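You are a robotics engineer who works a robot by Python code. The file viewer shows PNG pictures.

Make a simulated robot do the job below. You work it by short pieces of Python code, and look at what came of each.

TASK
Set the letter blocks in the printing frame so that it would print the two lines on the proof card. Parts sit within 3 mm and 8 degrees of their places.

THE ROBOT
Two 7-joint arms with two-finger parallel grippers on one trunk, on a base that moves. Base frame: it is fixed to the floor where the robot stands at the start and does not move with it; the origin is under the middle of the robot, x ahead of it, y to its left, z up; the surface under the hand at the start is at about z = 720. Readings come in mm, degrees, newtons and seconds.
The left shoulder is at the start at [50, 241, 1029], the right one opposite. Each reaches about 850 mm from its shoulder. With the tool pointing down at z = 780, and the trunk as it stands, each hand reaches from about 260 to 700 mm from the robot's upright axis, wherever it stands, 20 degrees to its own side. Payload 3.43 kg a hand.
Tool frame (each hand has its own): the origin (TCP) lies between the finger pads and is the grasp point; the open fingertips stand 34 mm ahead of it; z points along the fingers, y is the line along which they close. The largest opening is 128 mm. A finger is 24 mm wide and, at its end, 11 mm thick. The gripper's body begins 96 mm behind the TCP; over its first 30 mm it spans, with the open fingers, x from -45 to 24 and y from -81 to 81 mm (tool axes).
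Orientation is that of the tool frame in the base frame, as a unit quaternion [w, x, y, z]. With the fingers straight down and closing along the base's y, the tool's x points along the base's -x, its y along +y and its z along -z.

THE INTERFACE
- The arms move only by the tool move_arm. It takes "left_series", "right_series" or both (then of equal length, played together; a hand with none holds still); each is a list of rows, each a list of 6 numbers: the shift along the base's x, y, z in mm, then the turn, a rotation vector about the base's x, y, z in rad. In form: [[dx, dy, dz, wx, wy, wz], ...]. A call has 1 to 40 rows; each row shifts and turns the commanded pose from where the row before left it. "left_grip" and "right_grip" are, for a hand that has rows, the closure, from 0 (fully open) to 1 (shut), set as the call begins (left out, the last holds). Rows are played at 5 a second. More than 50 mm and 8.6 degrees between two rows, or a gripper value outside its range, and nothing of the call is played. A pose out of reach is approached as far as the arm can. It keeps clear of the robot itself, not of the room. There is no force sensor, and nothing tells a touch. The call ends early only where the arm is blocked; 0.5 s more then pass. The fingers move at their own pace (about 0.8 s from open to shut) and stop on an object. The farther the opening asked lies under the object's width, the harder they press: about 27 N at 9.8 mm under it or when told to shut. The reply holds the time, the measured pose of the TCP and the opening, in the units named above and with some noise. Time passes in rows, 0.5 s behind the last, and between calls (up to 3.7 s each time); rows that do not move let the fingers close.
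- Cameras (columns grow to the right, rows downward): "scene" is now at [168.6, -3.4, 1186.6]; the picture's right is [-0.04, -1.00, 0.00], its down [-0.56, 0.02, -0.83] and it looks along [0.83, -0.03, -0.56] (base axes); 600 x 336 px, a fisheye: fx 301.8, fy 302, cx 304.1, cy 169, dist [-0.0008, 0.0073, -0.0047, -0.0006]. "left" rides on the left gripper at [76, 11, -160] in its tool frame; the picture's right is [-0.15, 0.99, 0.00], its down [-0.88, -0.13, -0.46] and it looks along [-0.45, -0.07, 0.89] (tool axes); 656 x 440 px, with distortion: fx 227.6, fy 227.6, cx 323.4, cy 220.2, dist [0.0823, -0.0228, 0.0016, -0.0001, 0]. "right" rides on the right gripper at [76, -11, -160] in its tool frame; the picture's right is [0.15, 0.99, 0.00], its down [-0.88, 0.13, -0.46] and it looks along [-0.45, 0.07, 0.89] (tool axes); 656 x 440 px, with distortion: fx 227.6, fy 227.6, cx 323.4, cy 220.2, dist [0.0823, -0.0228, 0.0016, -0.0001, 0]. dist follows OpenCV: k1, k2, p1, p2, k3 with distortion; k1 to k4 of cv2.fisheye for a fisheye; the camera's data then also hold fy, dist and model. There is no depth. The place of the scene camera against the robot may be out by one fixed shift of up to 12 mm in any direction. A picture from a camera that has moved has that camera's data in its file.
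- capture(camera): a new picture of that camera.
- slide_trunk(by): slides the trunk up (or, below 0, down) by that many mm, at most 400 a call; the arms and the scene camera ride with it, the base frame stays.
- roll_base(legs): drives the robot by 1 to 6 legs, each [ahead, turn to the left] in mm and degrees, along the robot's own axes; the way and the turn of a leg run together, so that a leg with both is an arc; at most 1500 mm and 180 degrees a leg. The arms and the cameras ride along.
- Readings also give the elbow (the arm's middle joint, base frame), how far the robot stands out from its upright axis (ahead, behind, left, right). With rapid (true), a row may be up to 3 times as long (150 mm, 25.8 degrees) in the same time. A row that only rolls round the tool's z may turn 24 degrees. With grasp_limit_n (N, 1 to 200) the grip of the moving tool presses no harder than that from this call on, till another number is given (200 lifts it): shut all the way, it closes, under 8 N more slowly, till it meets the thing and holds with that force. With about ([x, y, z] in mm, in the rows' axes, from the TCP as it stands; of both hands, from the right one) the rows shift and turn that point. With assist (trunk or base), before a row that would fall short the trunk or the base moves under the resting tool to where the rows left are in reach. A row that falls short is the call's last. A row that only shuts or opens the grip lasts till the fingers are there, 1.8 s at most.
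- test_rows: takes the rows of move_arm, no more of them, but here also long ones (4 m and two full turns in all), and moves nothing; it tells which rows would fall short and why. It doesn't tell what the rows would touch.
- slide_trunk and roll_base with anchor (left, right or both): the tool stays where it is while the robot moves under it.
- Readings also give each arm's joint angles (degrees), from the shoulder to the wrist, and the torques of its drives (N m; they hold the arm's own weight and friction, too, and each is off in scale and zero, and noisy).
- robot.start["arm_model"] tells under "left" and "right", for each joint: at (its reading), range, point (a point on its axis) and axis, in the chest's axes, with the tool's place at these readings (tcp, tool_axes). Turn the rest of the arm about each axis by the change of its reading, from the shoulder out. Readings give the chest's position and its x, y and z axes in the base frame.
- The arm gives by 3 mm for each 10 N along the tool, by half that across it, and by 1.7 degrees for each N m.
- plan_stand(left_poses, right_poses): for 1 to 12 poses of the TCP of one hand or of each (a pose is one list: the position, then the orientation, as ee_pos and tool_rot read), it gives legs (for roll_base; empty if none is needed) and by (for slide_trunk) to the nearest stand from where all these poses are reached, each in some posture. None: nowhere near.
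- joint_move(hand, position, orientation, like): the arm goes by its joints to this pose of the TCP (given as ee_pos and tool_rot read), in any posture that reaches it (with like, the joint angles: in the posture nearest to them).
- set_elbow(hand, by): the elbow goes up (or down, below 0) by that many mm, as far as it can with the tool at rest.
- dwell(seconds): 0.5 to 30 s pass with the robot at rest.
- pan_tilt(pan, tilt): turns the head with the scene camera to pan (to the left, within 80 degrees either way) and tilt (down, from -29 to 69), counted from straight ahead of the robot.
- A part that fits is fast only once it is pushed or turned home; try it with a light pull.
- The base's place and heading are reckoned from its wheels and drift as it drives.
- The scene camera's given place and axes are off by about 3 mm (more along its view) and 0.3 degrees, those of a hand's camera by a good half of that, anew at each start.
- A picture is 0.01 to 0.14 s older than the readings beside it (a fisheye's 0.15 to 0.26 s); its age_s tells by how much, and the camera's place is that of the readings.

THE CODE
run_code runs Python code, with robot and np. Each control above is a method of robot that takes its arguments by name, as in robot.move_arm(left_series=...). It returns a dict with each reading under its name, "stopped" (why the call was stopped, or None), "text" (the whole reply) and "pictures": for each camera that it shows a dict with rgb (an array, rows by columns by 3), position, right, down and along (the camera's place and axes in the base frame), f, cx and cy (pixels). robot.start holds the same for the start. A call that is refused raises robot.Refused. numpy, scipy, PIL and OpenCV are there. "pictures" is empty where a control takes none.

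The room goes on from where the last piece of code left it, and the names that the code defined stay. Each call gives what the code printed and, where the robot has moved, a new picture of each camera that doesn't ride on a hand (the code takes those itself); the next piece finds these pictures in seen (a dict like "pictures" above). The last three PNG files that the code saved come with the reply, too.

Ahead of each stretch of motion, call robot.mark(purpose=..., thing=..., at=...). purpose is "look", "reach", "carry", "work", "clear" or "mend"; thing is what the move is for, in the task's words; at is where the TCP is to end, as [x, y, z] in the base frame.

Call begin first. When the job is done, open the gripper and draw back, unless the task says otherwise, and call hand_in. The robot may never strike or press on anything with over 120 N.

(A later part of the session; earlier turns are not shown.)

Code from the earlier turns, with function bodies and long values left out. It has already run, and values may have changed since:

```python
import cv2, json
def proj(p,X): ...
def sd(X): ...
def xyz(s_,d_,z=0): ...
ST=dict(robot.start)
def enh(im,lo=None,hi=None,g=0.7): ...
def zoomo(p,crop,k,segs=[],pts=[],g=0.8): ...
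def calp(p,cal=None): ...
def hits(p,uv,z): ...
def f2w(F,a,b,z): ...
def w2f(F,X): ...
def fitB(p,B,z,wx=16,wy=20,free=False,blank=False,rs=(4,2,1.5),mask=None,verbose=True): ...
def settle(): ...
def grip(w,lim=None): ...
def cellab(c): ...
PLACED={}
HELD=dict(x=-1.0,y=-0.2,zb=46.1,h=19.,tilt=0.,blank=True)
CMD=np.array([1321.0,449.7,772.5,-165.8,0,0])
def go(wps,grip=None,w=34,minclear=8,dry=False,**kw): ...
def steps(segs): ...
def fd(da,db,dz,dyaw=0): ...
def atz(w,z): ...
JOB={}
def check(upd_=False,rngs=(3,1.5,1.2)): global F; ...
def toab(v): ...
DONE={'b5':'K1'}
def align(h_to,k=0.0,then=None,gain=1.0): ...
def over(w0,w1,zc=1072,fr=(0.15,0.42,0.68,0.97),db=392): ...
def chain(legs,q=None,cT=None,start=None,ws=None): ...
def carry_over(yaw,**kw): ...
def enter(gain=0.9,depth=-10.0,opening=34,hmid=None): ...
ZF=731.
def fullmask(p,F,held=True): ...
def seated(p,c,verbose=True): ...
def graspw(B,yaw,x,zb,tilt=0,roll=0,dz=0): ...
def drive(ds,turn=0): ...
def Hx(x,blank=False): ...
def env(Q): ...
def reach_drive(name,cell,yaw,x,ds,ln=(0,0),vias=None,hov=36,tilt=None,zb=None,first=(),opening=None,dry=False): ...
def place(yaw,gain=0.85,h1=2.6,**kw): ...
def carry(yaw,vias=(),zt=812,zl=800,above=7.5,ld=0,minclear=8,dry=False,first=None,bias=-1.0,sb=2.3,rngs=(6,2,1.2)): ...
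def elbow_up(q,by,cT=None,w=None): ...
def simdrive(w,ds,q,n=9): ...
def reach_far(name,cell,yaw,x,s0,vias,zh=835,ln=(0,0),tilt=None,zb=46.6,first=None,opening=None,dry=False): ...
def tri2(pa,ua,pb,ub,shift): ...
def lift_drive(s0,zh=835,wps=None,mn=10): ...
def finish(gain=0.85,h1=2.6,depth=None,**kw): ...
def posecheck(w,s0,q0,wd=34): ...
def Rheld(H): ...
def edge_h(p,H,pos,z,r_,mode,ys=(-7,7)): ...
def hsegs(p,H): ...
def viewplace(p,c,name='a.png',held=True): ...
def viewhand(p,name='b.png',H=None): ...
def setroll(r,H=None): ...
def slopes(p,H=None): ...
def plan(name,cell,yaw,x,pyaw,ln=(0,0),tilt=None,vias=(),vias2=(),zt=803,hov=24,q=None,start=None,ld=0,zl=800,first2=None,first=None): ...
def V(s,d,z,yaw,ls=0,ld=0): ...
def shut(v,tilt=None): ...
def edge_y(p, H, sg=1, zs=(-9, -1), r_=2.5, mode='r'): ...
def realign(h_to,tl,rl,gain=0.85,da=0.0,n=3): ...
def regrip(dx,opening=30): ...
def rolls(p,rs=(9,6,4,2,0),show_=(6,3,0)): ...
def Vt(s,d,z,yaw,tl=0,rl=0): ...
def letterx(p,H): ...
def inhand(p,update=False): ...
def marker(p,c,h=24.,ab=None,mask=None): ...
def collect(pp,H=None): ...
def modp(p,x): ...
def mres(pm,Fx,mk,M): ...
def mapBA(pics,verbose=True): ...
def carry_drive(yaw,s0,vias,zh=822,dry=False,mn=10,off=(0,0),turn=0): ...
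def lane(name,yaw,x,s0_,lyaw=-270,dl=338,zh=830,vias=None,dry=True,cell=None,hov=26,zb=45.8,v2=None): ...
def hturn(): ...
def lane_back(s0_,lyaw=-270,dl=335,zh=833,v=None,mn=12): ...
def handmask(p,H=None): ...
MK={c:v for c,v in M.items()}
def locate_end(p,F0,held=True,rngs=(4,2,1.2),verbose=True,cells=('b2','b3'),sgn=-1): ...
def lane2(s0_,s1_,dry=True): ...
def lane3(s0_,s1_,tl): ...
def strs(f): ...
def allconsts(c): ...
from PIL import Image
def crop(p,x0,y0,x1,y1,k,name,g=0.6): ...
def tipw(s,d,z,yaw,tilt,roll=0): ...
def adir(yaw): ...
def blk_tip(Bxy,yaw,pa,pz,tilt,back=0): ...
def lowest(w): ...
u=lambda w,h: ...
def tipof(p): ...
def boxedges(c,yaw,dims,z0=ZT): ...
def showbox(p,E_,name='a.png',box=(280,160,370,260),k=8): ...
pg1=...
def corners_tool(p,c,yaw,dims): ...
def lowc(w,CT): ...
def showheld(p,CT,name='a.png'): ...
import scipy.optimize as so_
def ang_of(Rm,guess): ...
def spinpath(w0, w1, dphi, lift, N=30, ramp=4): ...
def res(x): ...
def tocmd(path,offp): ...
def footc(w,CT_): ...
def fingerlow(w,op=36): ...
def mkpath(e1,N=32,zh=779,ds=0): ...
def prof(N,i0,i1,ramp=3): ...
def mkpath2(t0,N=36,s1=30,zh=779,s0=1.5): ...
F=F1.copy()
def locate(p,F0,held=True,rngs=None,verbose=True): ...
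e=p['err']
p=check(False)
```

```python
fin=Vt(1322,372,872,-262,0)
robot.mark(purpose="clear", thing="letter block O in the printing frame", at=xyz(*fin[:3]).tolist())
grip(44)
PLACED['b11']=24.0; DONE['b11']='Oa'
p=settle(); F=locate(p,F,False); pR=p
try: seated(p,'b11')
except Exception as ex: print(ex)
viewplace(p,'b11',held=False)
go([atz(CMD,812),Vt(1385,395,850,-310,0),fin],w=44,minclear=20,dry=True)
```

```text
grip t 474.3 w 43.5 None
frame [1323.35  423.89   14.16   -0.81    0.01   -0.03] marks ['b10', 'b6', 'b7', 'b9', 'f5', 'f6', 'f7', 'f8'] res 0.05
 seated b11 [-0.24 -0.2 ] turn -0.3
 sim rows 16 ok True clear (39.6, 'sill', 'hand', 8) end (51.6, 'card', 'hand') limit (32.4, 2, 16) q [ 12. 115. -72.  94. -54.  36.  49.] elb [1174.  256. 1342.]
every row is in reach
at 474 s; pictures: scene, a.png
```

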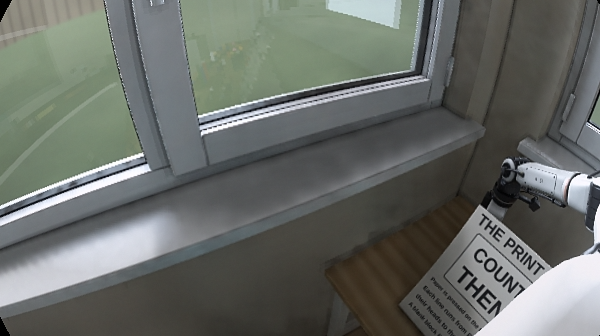

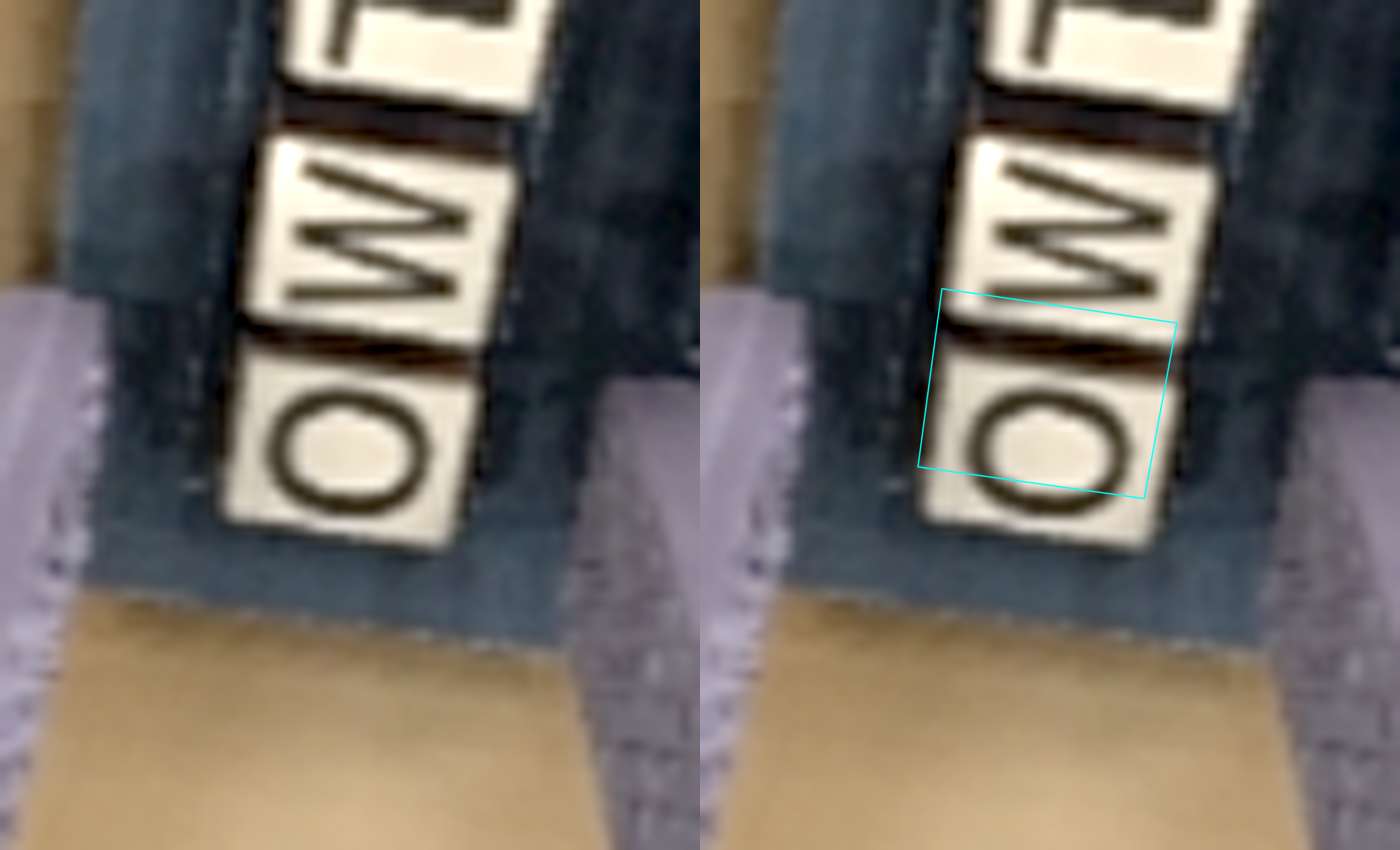

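```python
go([atz(CMD,822),Vt(1385,395,852,-310,0),fin],w=44,minclear=20,blend=20)
p=settle(); pF=p
F=locate(p,F,False)
Image.fromarray(enh(p['rgb'])).resize((1312,880),Image.BICUBIC).save('a.png')
# rectified view of the letter faces, as seen from the front of the frame, and its mirror image (the print)
q=calp(dict(p,tool=p['tool2']))
aa=np.arange(140,-140,-0.2); bb=np.arange(56,-56,-0.2); A_,B__=np.meshgrid(aa,bb)
X=f2w(F,A_.ravel(),B__.ravel(),ZF+24.8)
uv=proj(q,X).reshape(*A_.shape,2).astype(np.float32)
src=p.get('f32',p['rgb']).astype(np.float32)
im=enh(cv2.remap(src,uv[...,0],uv[...,1],cv2.INTER_CUBIC))
Image.fromarray(np.vstack([im,im[:,::-1]])).save('b.png')
```

```text
sim rows 16 ok True clear (39.6, 'sill', 'hand', 8) end (51.6, 'card', 'hand') limit (32.5, 2, 16) q [ 13. 115. -72.  94. -54.  37.  49.] elb [1173.  256. 1342.]
 t 477.8 at [1325.1  375.3  873.9 -262.5   -1.1    0.1] w 43.5 q [11.6, 114.1, -71.1, 91.9, -50.8, 38.1, 46.5] elb [1179.  256. 1340.] chest [1136. -275. 1232.] clear 53.0 ('sill', 'hand')
frame [1323.87  425.08   14.29   -1.98    0.02   -0.03] marks ['b1', 'b10', 'b2', 'b3', 'b4', 'b6', 'b7', 'b9', 'f0', 'f1', 'f2', 'f3', 'f5', 'f6', 'f7', 'f8', 'f9'] res 0.16
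at 478 s; pictures: scene, a.png, b.png
```

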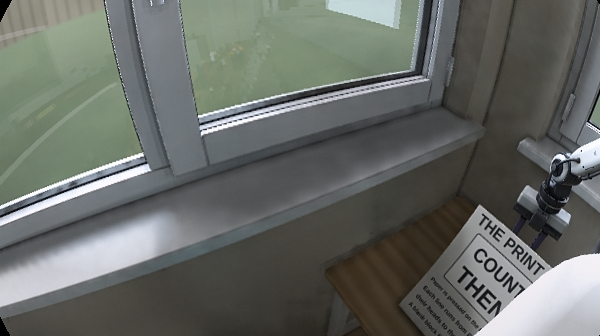

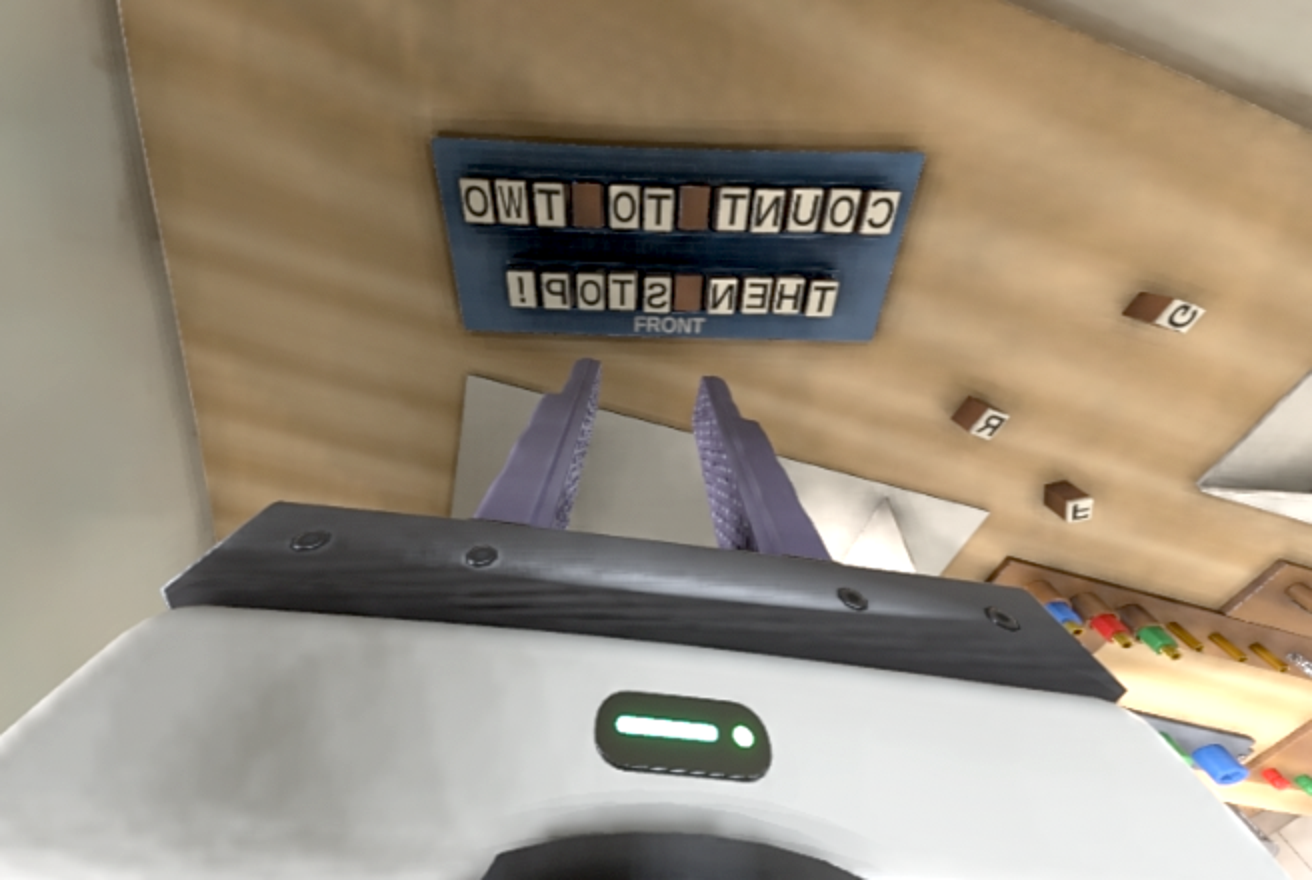

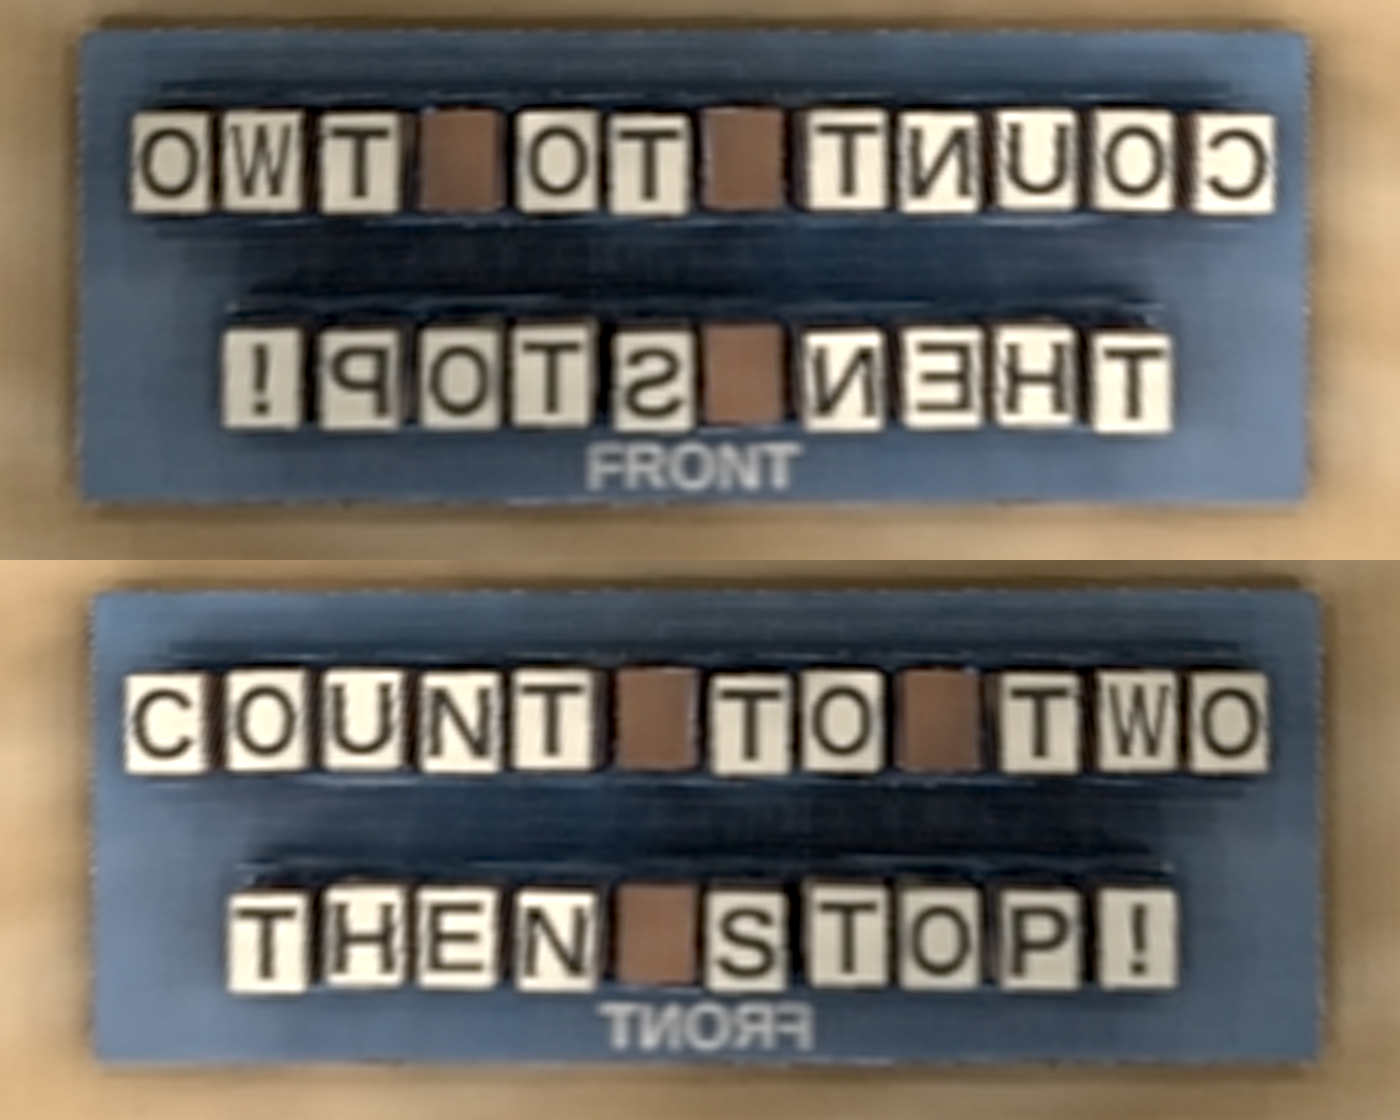

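```python
p2=dict(pF,tool=pF['tool2'])
rows=[]
for c in [f'b{i}' for i in range(12)]+[f'f{i}' for i in range(10)]:
    a,b=cellab(c); h=PLACED[c]; Xc=sd(f2w(F,a,b,ZF)[0] if np.ndim(f2w(F,a,b,ZF))>1 else f2w(F,a,b,ZF))
    try:
        Bx=fitB(p2,(Xc[0],Xc[1],-180+F[2]),ZF+h,15,20,blank=h<22,rs=(2,1.2),verbose=False)
        ab=np.ravel(w2f(F,xyz(Bx[0],Bx[1],ZF)))
        print(c,DONE[c],'off',np.round(ab[:2]-[a,b],1),'turn',round(Bx[2]+180-F[2],1),'size',np.round(Bx[3:],1))
    except Exception as ex: print(c,'ERR',ex)
# heights of the end blocks from two views
def triang(c,pa,pb):
    out=[]
    for h in np.arange(18,36,0.25):
        Z=[]
        for pp in (pa,pb):
            uv=np.atleast_2d(MKS[(id(pp),c)][0]); qq=calp(dict(pp,tool=pp['tool2']))
            Z.append(np.ravel(w2f(pp['F'],hits(qq,uv,ZF+h)))[:2])
        out.append((np.linalg.norm(Z[0]-Z[1]),h))
    return min(out)
MKS={}
for c in ('b11','b10','f9','f8'):
    for pp in (pR,pF): MKS[(id(pp),c)]=marker(pp,c)
    try: print(c,'height',triang(c,pR,pF))
    except Exception as ex: print(c,ex)
qq=calp(p2)
for nm,uv,was in (('G',(1181,316),(1024,469)),('R',(990,423),(1084,377)),('F',(1078,510),(982,335))):
    print(nm,np.round(sd(hits(qq,np.array([uv])/2-.25,745)[0])[:2]),was)
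```

```text
b0 C off [-0.7 -0.6] turn -0.6 size [15.  19.7]
b1 Ob off [0.3 0.2] turn -1.2 size [15.  19.8]
b2 U off [0.3 0.4] turn -0.2 size [15.  19.5]
b3 N2 off [ 0.5 -0.3] turn -0.0 size [15.2 19.8]
b4 T1 off [-0.4  0.3] turn 0.4 size [15.  19.7]
b5 K1 off [0.9 0.4] turn -0.0 size [15.4 20.1]
b6 T2 off [ 0.6 -0.7] turn -0.6 size [15.  19.6]
b7 Of off [-0.5 -0. ] turn 0.3 size [15.1 19.9]
b8 K3 off [0.5 0. ] turn -0.3 size [14.9 20.1]
b9 T4 off [ 0.3 -0.4] turn 0.4 size [15.  19.8]
b10 W off [ 0.7 -0. ] turn -0.0 size [15.  19.8]
b11 Oa off [-0.4 -0.3] turn 0.3 size [14.9 19.7]
f0 Tf off [ 0.6 -0.8] turn -0.3 size [15.  19.6]
f1 H off [0.7 0.7] turn -0.2 size [15.1 19.5]
f2 E off [-0.3  0.2] turn 0.5 size [15.  19.6]
f3 Nf off [ 0.2 -0.5] turn 0.4 size [15.1 19.6]
f4 K2 off [0.8 0.5] turn 0.2 size [15.1 19.7]
f5 S off [-0.5 -0.5] turn -0.4 size [15.  19.7]
f6 T3 off [0.8 0.7] turn -0.0 size [14.9 19.6]
f7 O4 off [-0.3  0.1] turn 0.6 size [15.  19.9]
f8 P off [ 0.4 -0.1] turn 0.9 size [15.  19.5]
f9 X off [0.6 0.2] turn 0.1 size [14.9 19.4]
b11 height (np.float64(0.1481834386262984), np.float64(19.5))
b10 height (np.float64(0.29843680509281967), np.float64(22.25))
f9 height (np.float64(0.3295438978650228), np.float64(18.0))
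f8 height (np.float64(0.038170638647153234), np.float64(23.5))
G [1026.  470.] (1024, 469)
R [1087.  380.] (1084, 377)
F [985. 335.] (982, 335)
at 478 s; pictures: none, as the robot has not moved
```

```python
_F=F.copy()
Fl=locate(pg1,np.array([1323.5,424.5,14.2]),False)
for c in ('f9','f8','f7','b10','b9'):
    for pp in (pg1,pF): MKS[(id(pp),c)]=marker(pp,c)
    try: print(c,'height',triang(c,pg1,pF))
    except Exception as ex: print(c,ex)
print(ST['right_gripper_width'],ST['left_gripper_width'],pF['cur'])
```

```text
frame [1322.45  423.95   14.2     0.3     0.06    0.05] marks ['b10', 'b9', 'f7', 'f8', 'f9'] res 0.14
f9 height (np.float64(2.71818259343297), np.float64(22.5))
f8 height (np.float64(0.2938707412458945), np.float64(25.0))
f7 height (np.float64(0.015089484477870365), np.float64(24.75))
b10 height (np.float64(1.3413630924276476), np.float64(23.25))
b9 height (np.float64(0.6744034315493055), np.float64(25.0))
43.5 128.0 [1325.3   375.39  873.74 -262.49   -1.06    0.09]
at 478 s; pictures: none, as the robot has not moved
```

```python
pp=dict(pg1,tool=pg1['tool2']); qq=calp(pp)
segs=[]
for c,o in (('f9',(0.6,0.2)),('f8',(0.4,-0.1)),('f7',(-0.3,0.1))):
    a,b=cellab(c); a+=o[0]; b+=o[1]
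    X=f2w(pg1['F'],a+np.array([-7.5,7.5,7.5,-7.5,-7.5]),b+np.array([-10,-10,10,10,-10]),ZF+24)
    segs.append((X,(0,255,0)))
uvc=proj(qq,np.vstack([s[0] for s in segs])); x0,y0=(uvc.min(0)-15).astype(int).clip(0); x1,y1=(uvc.max(0)+15).astype(int)
Image.fromarray(zoomo(qq,(x0,y0,x1,y1),6,segs=segs)).save('a.png')
```

```text
at 478 s; pictures: a.png
```

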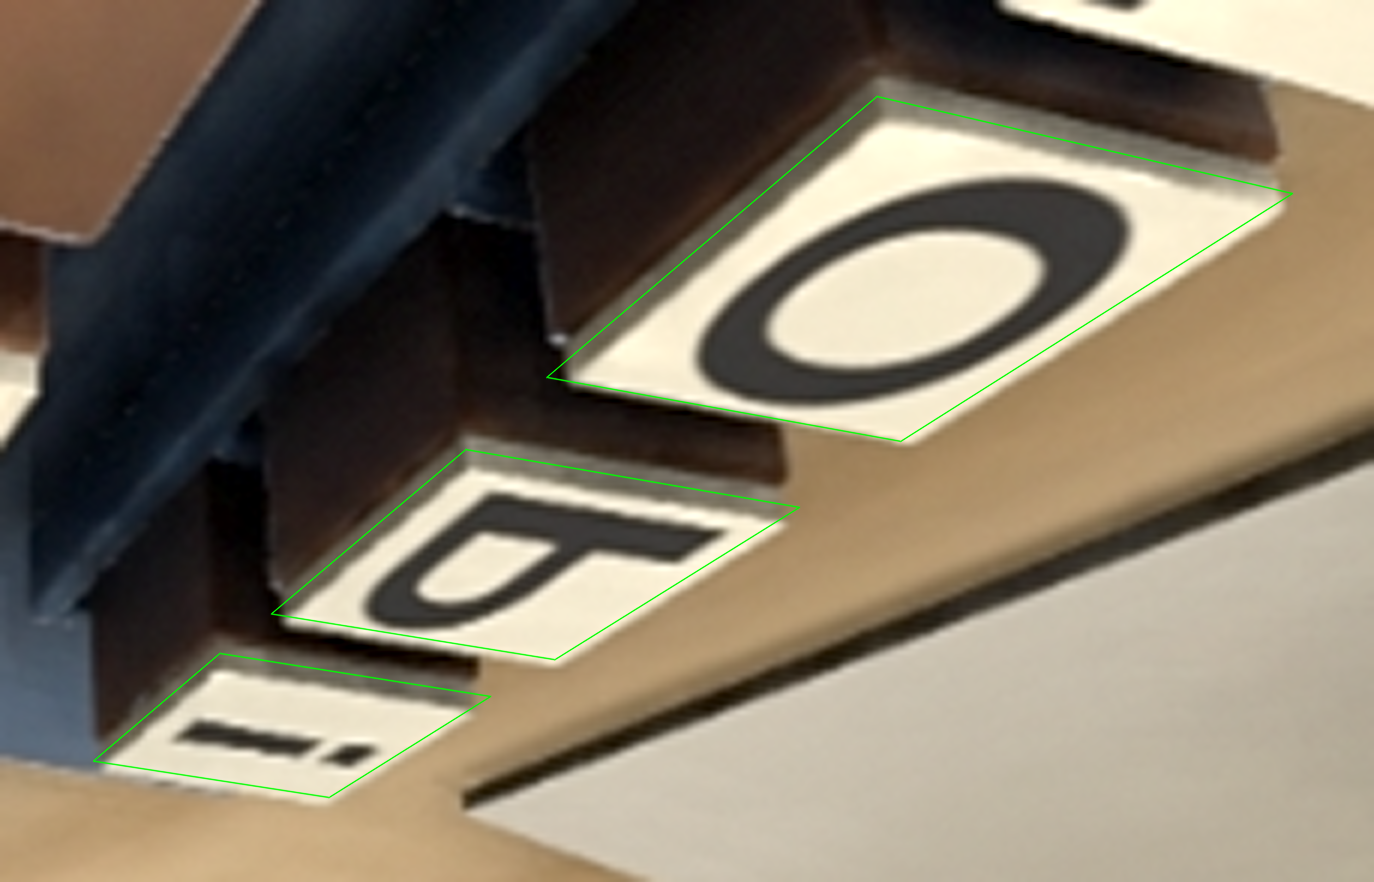

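Request:
hand_in()

```text
Handed in.
```

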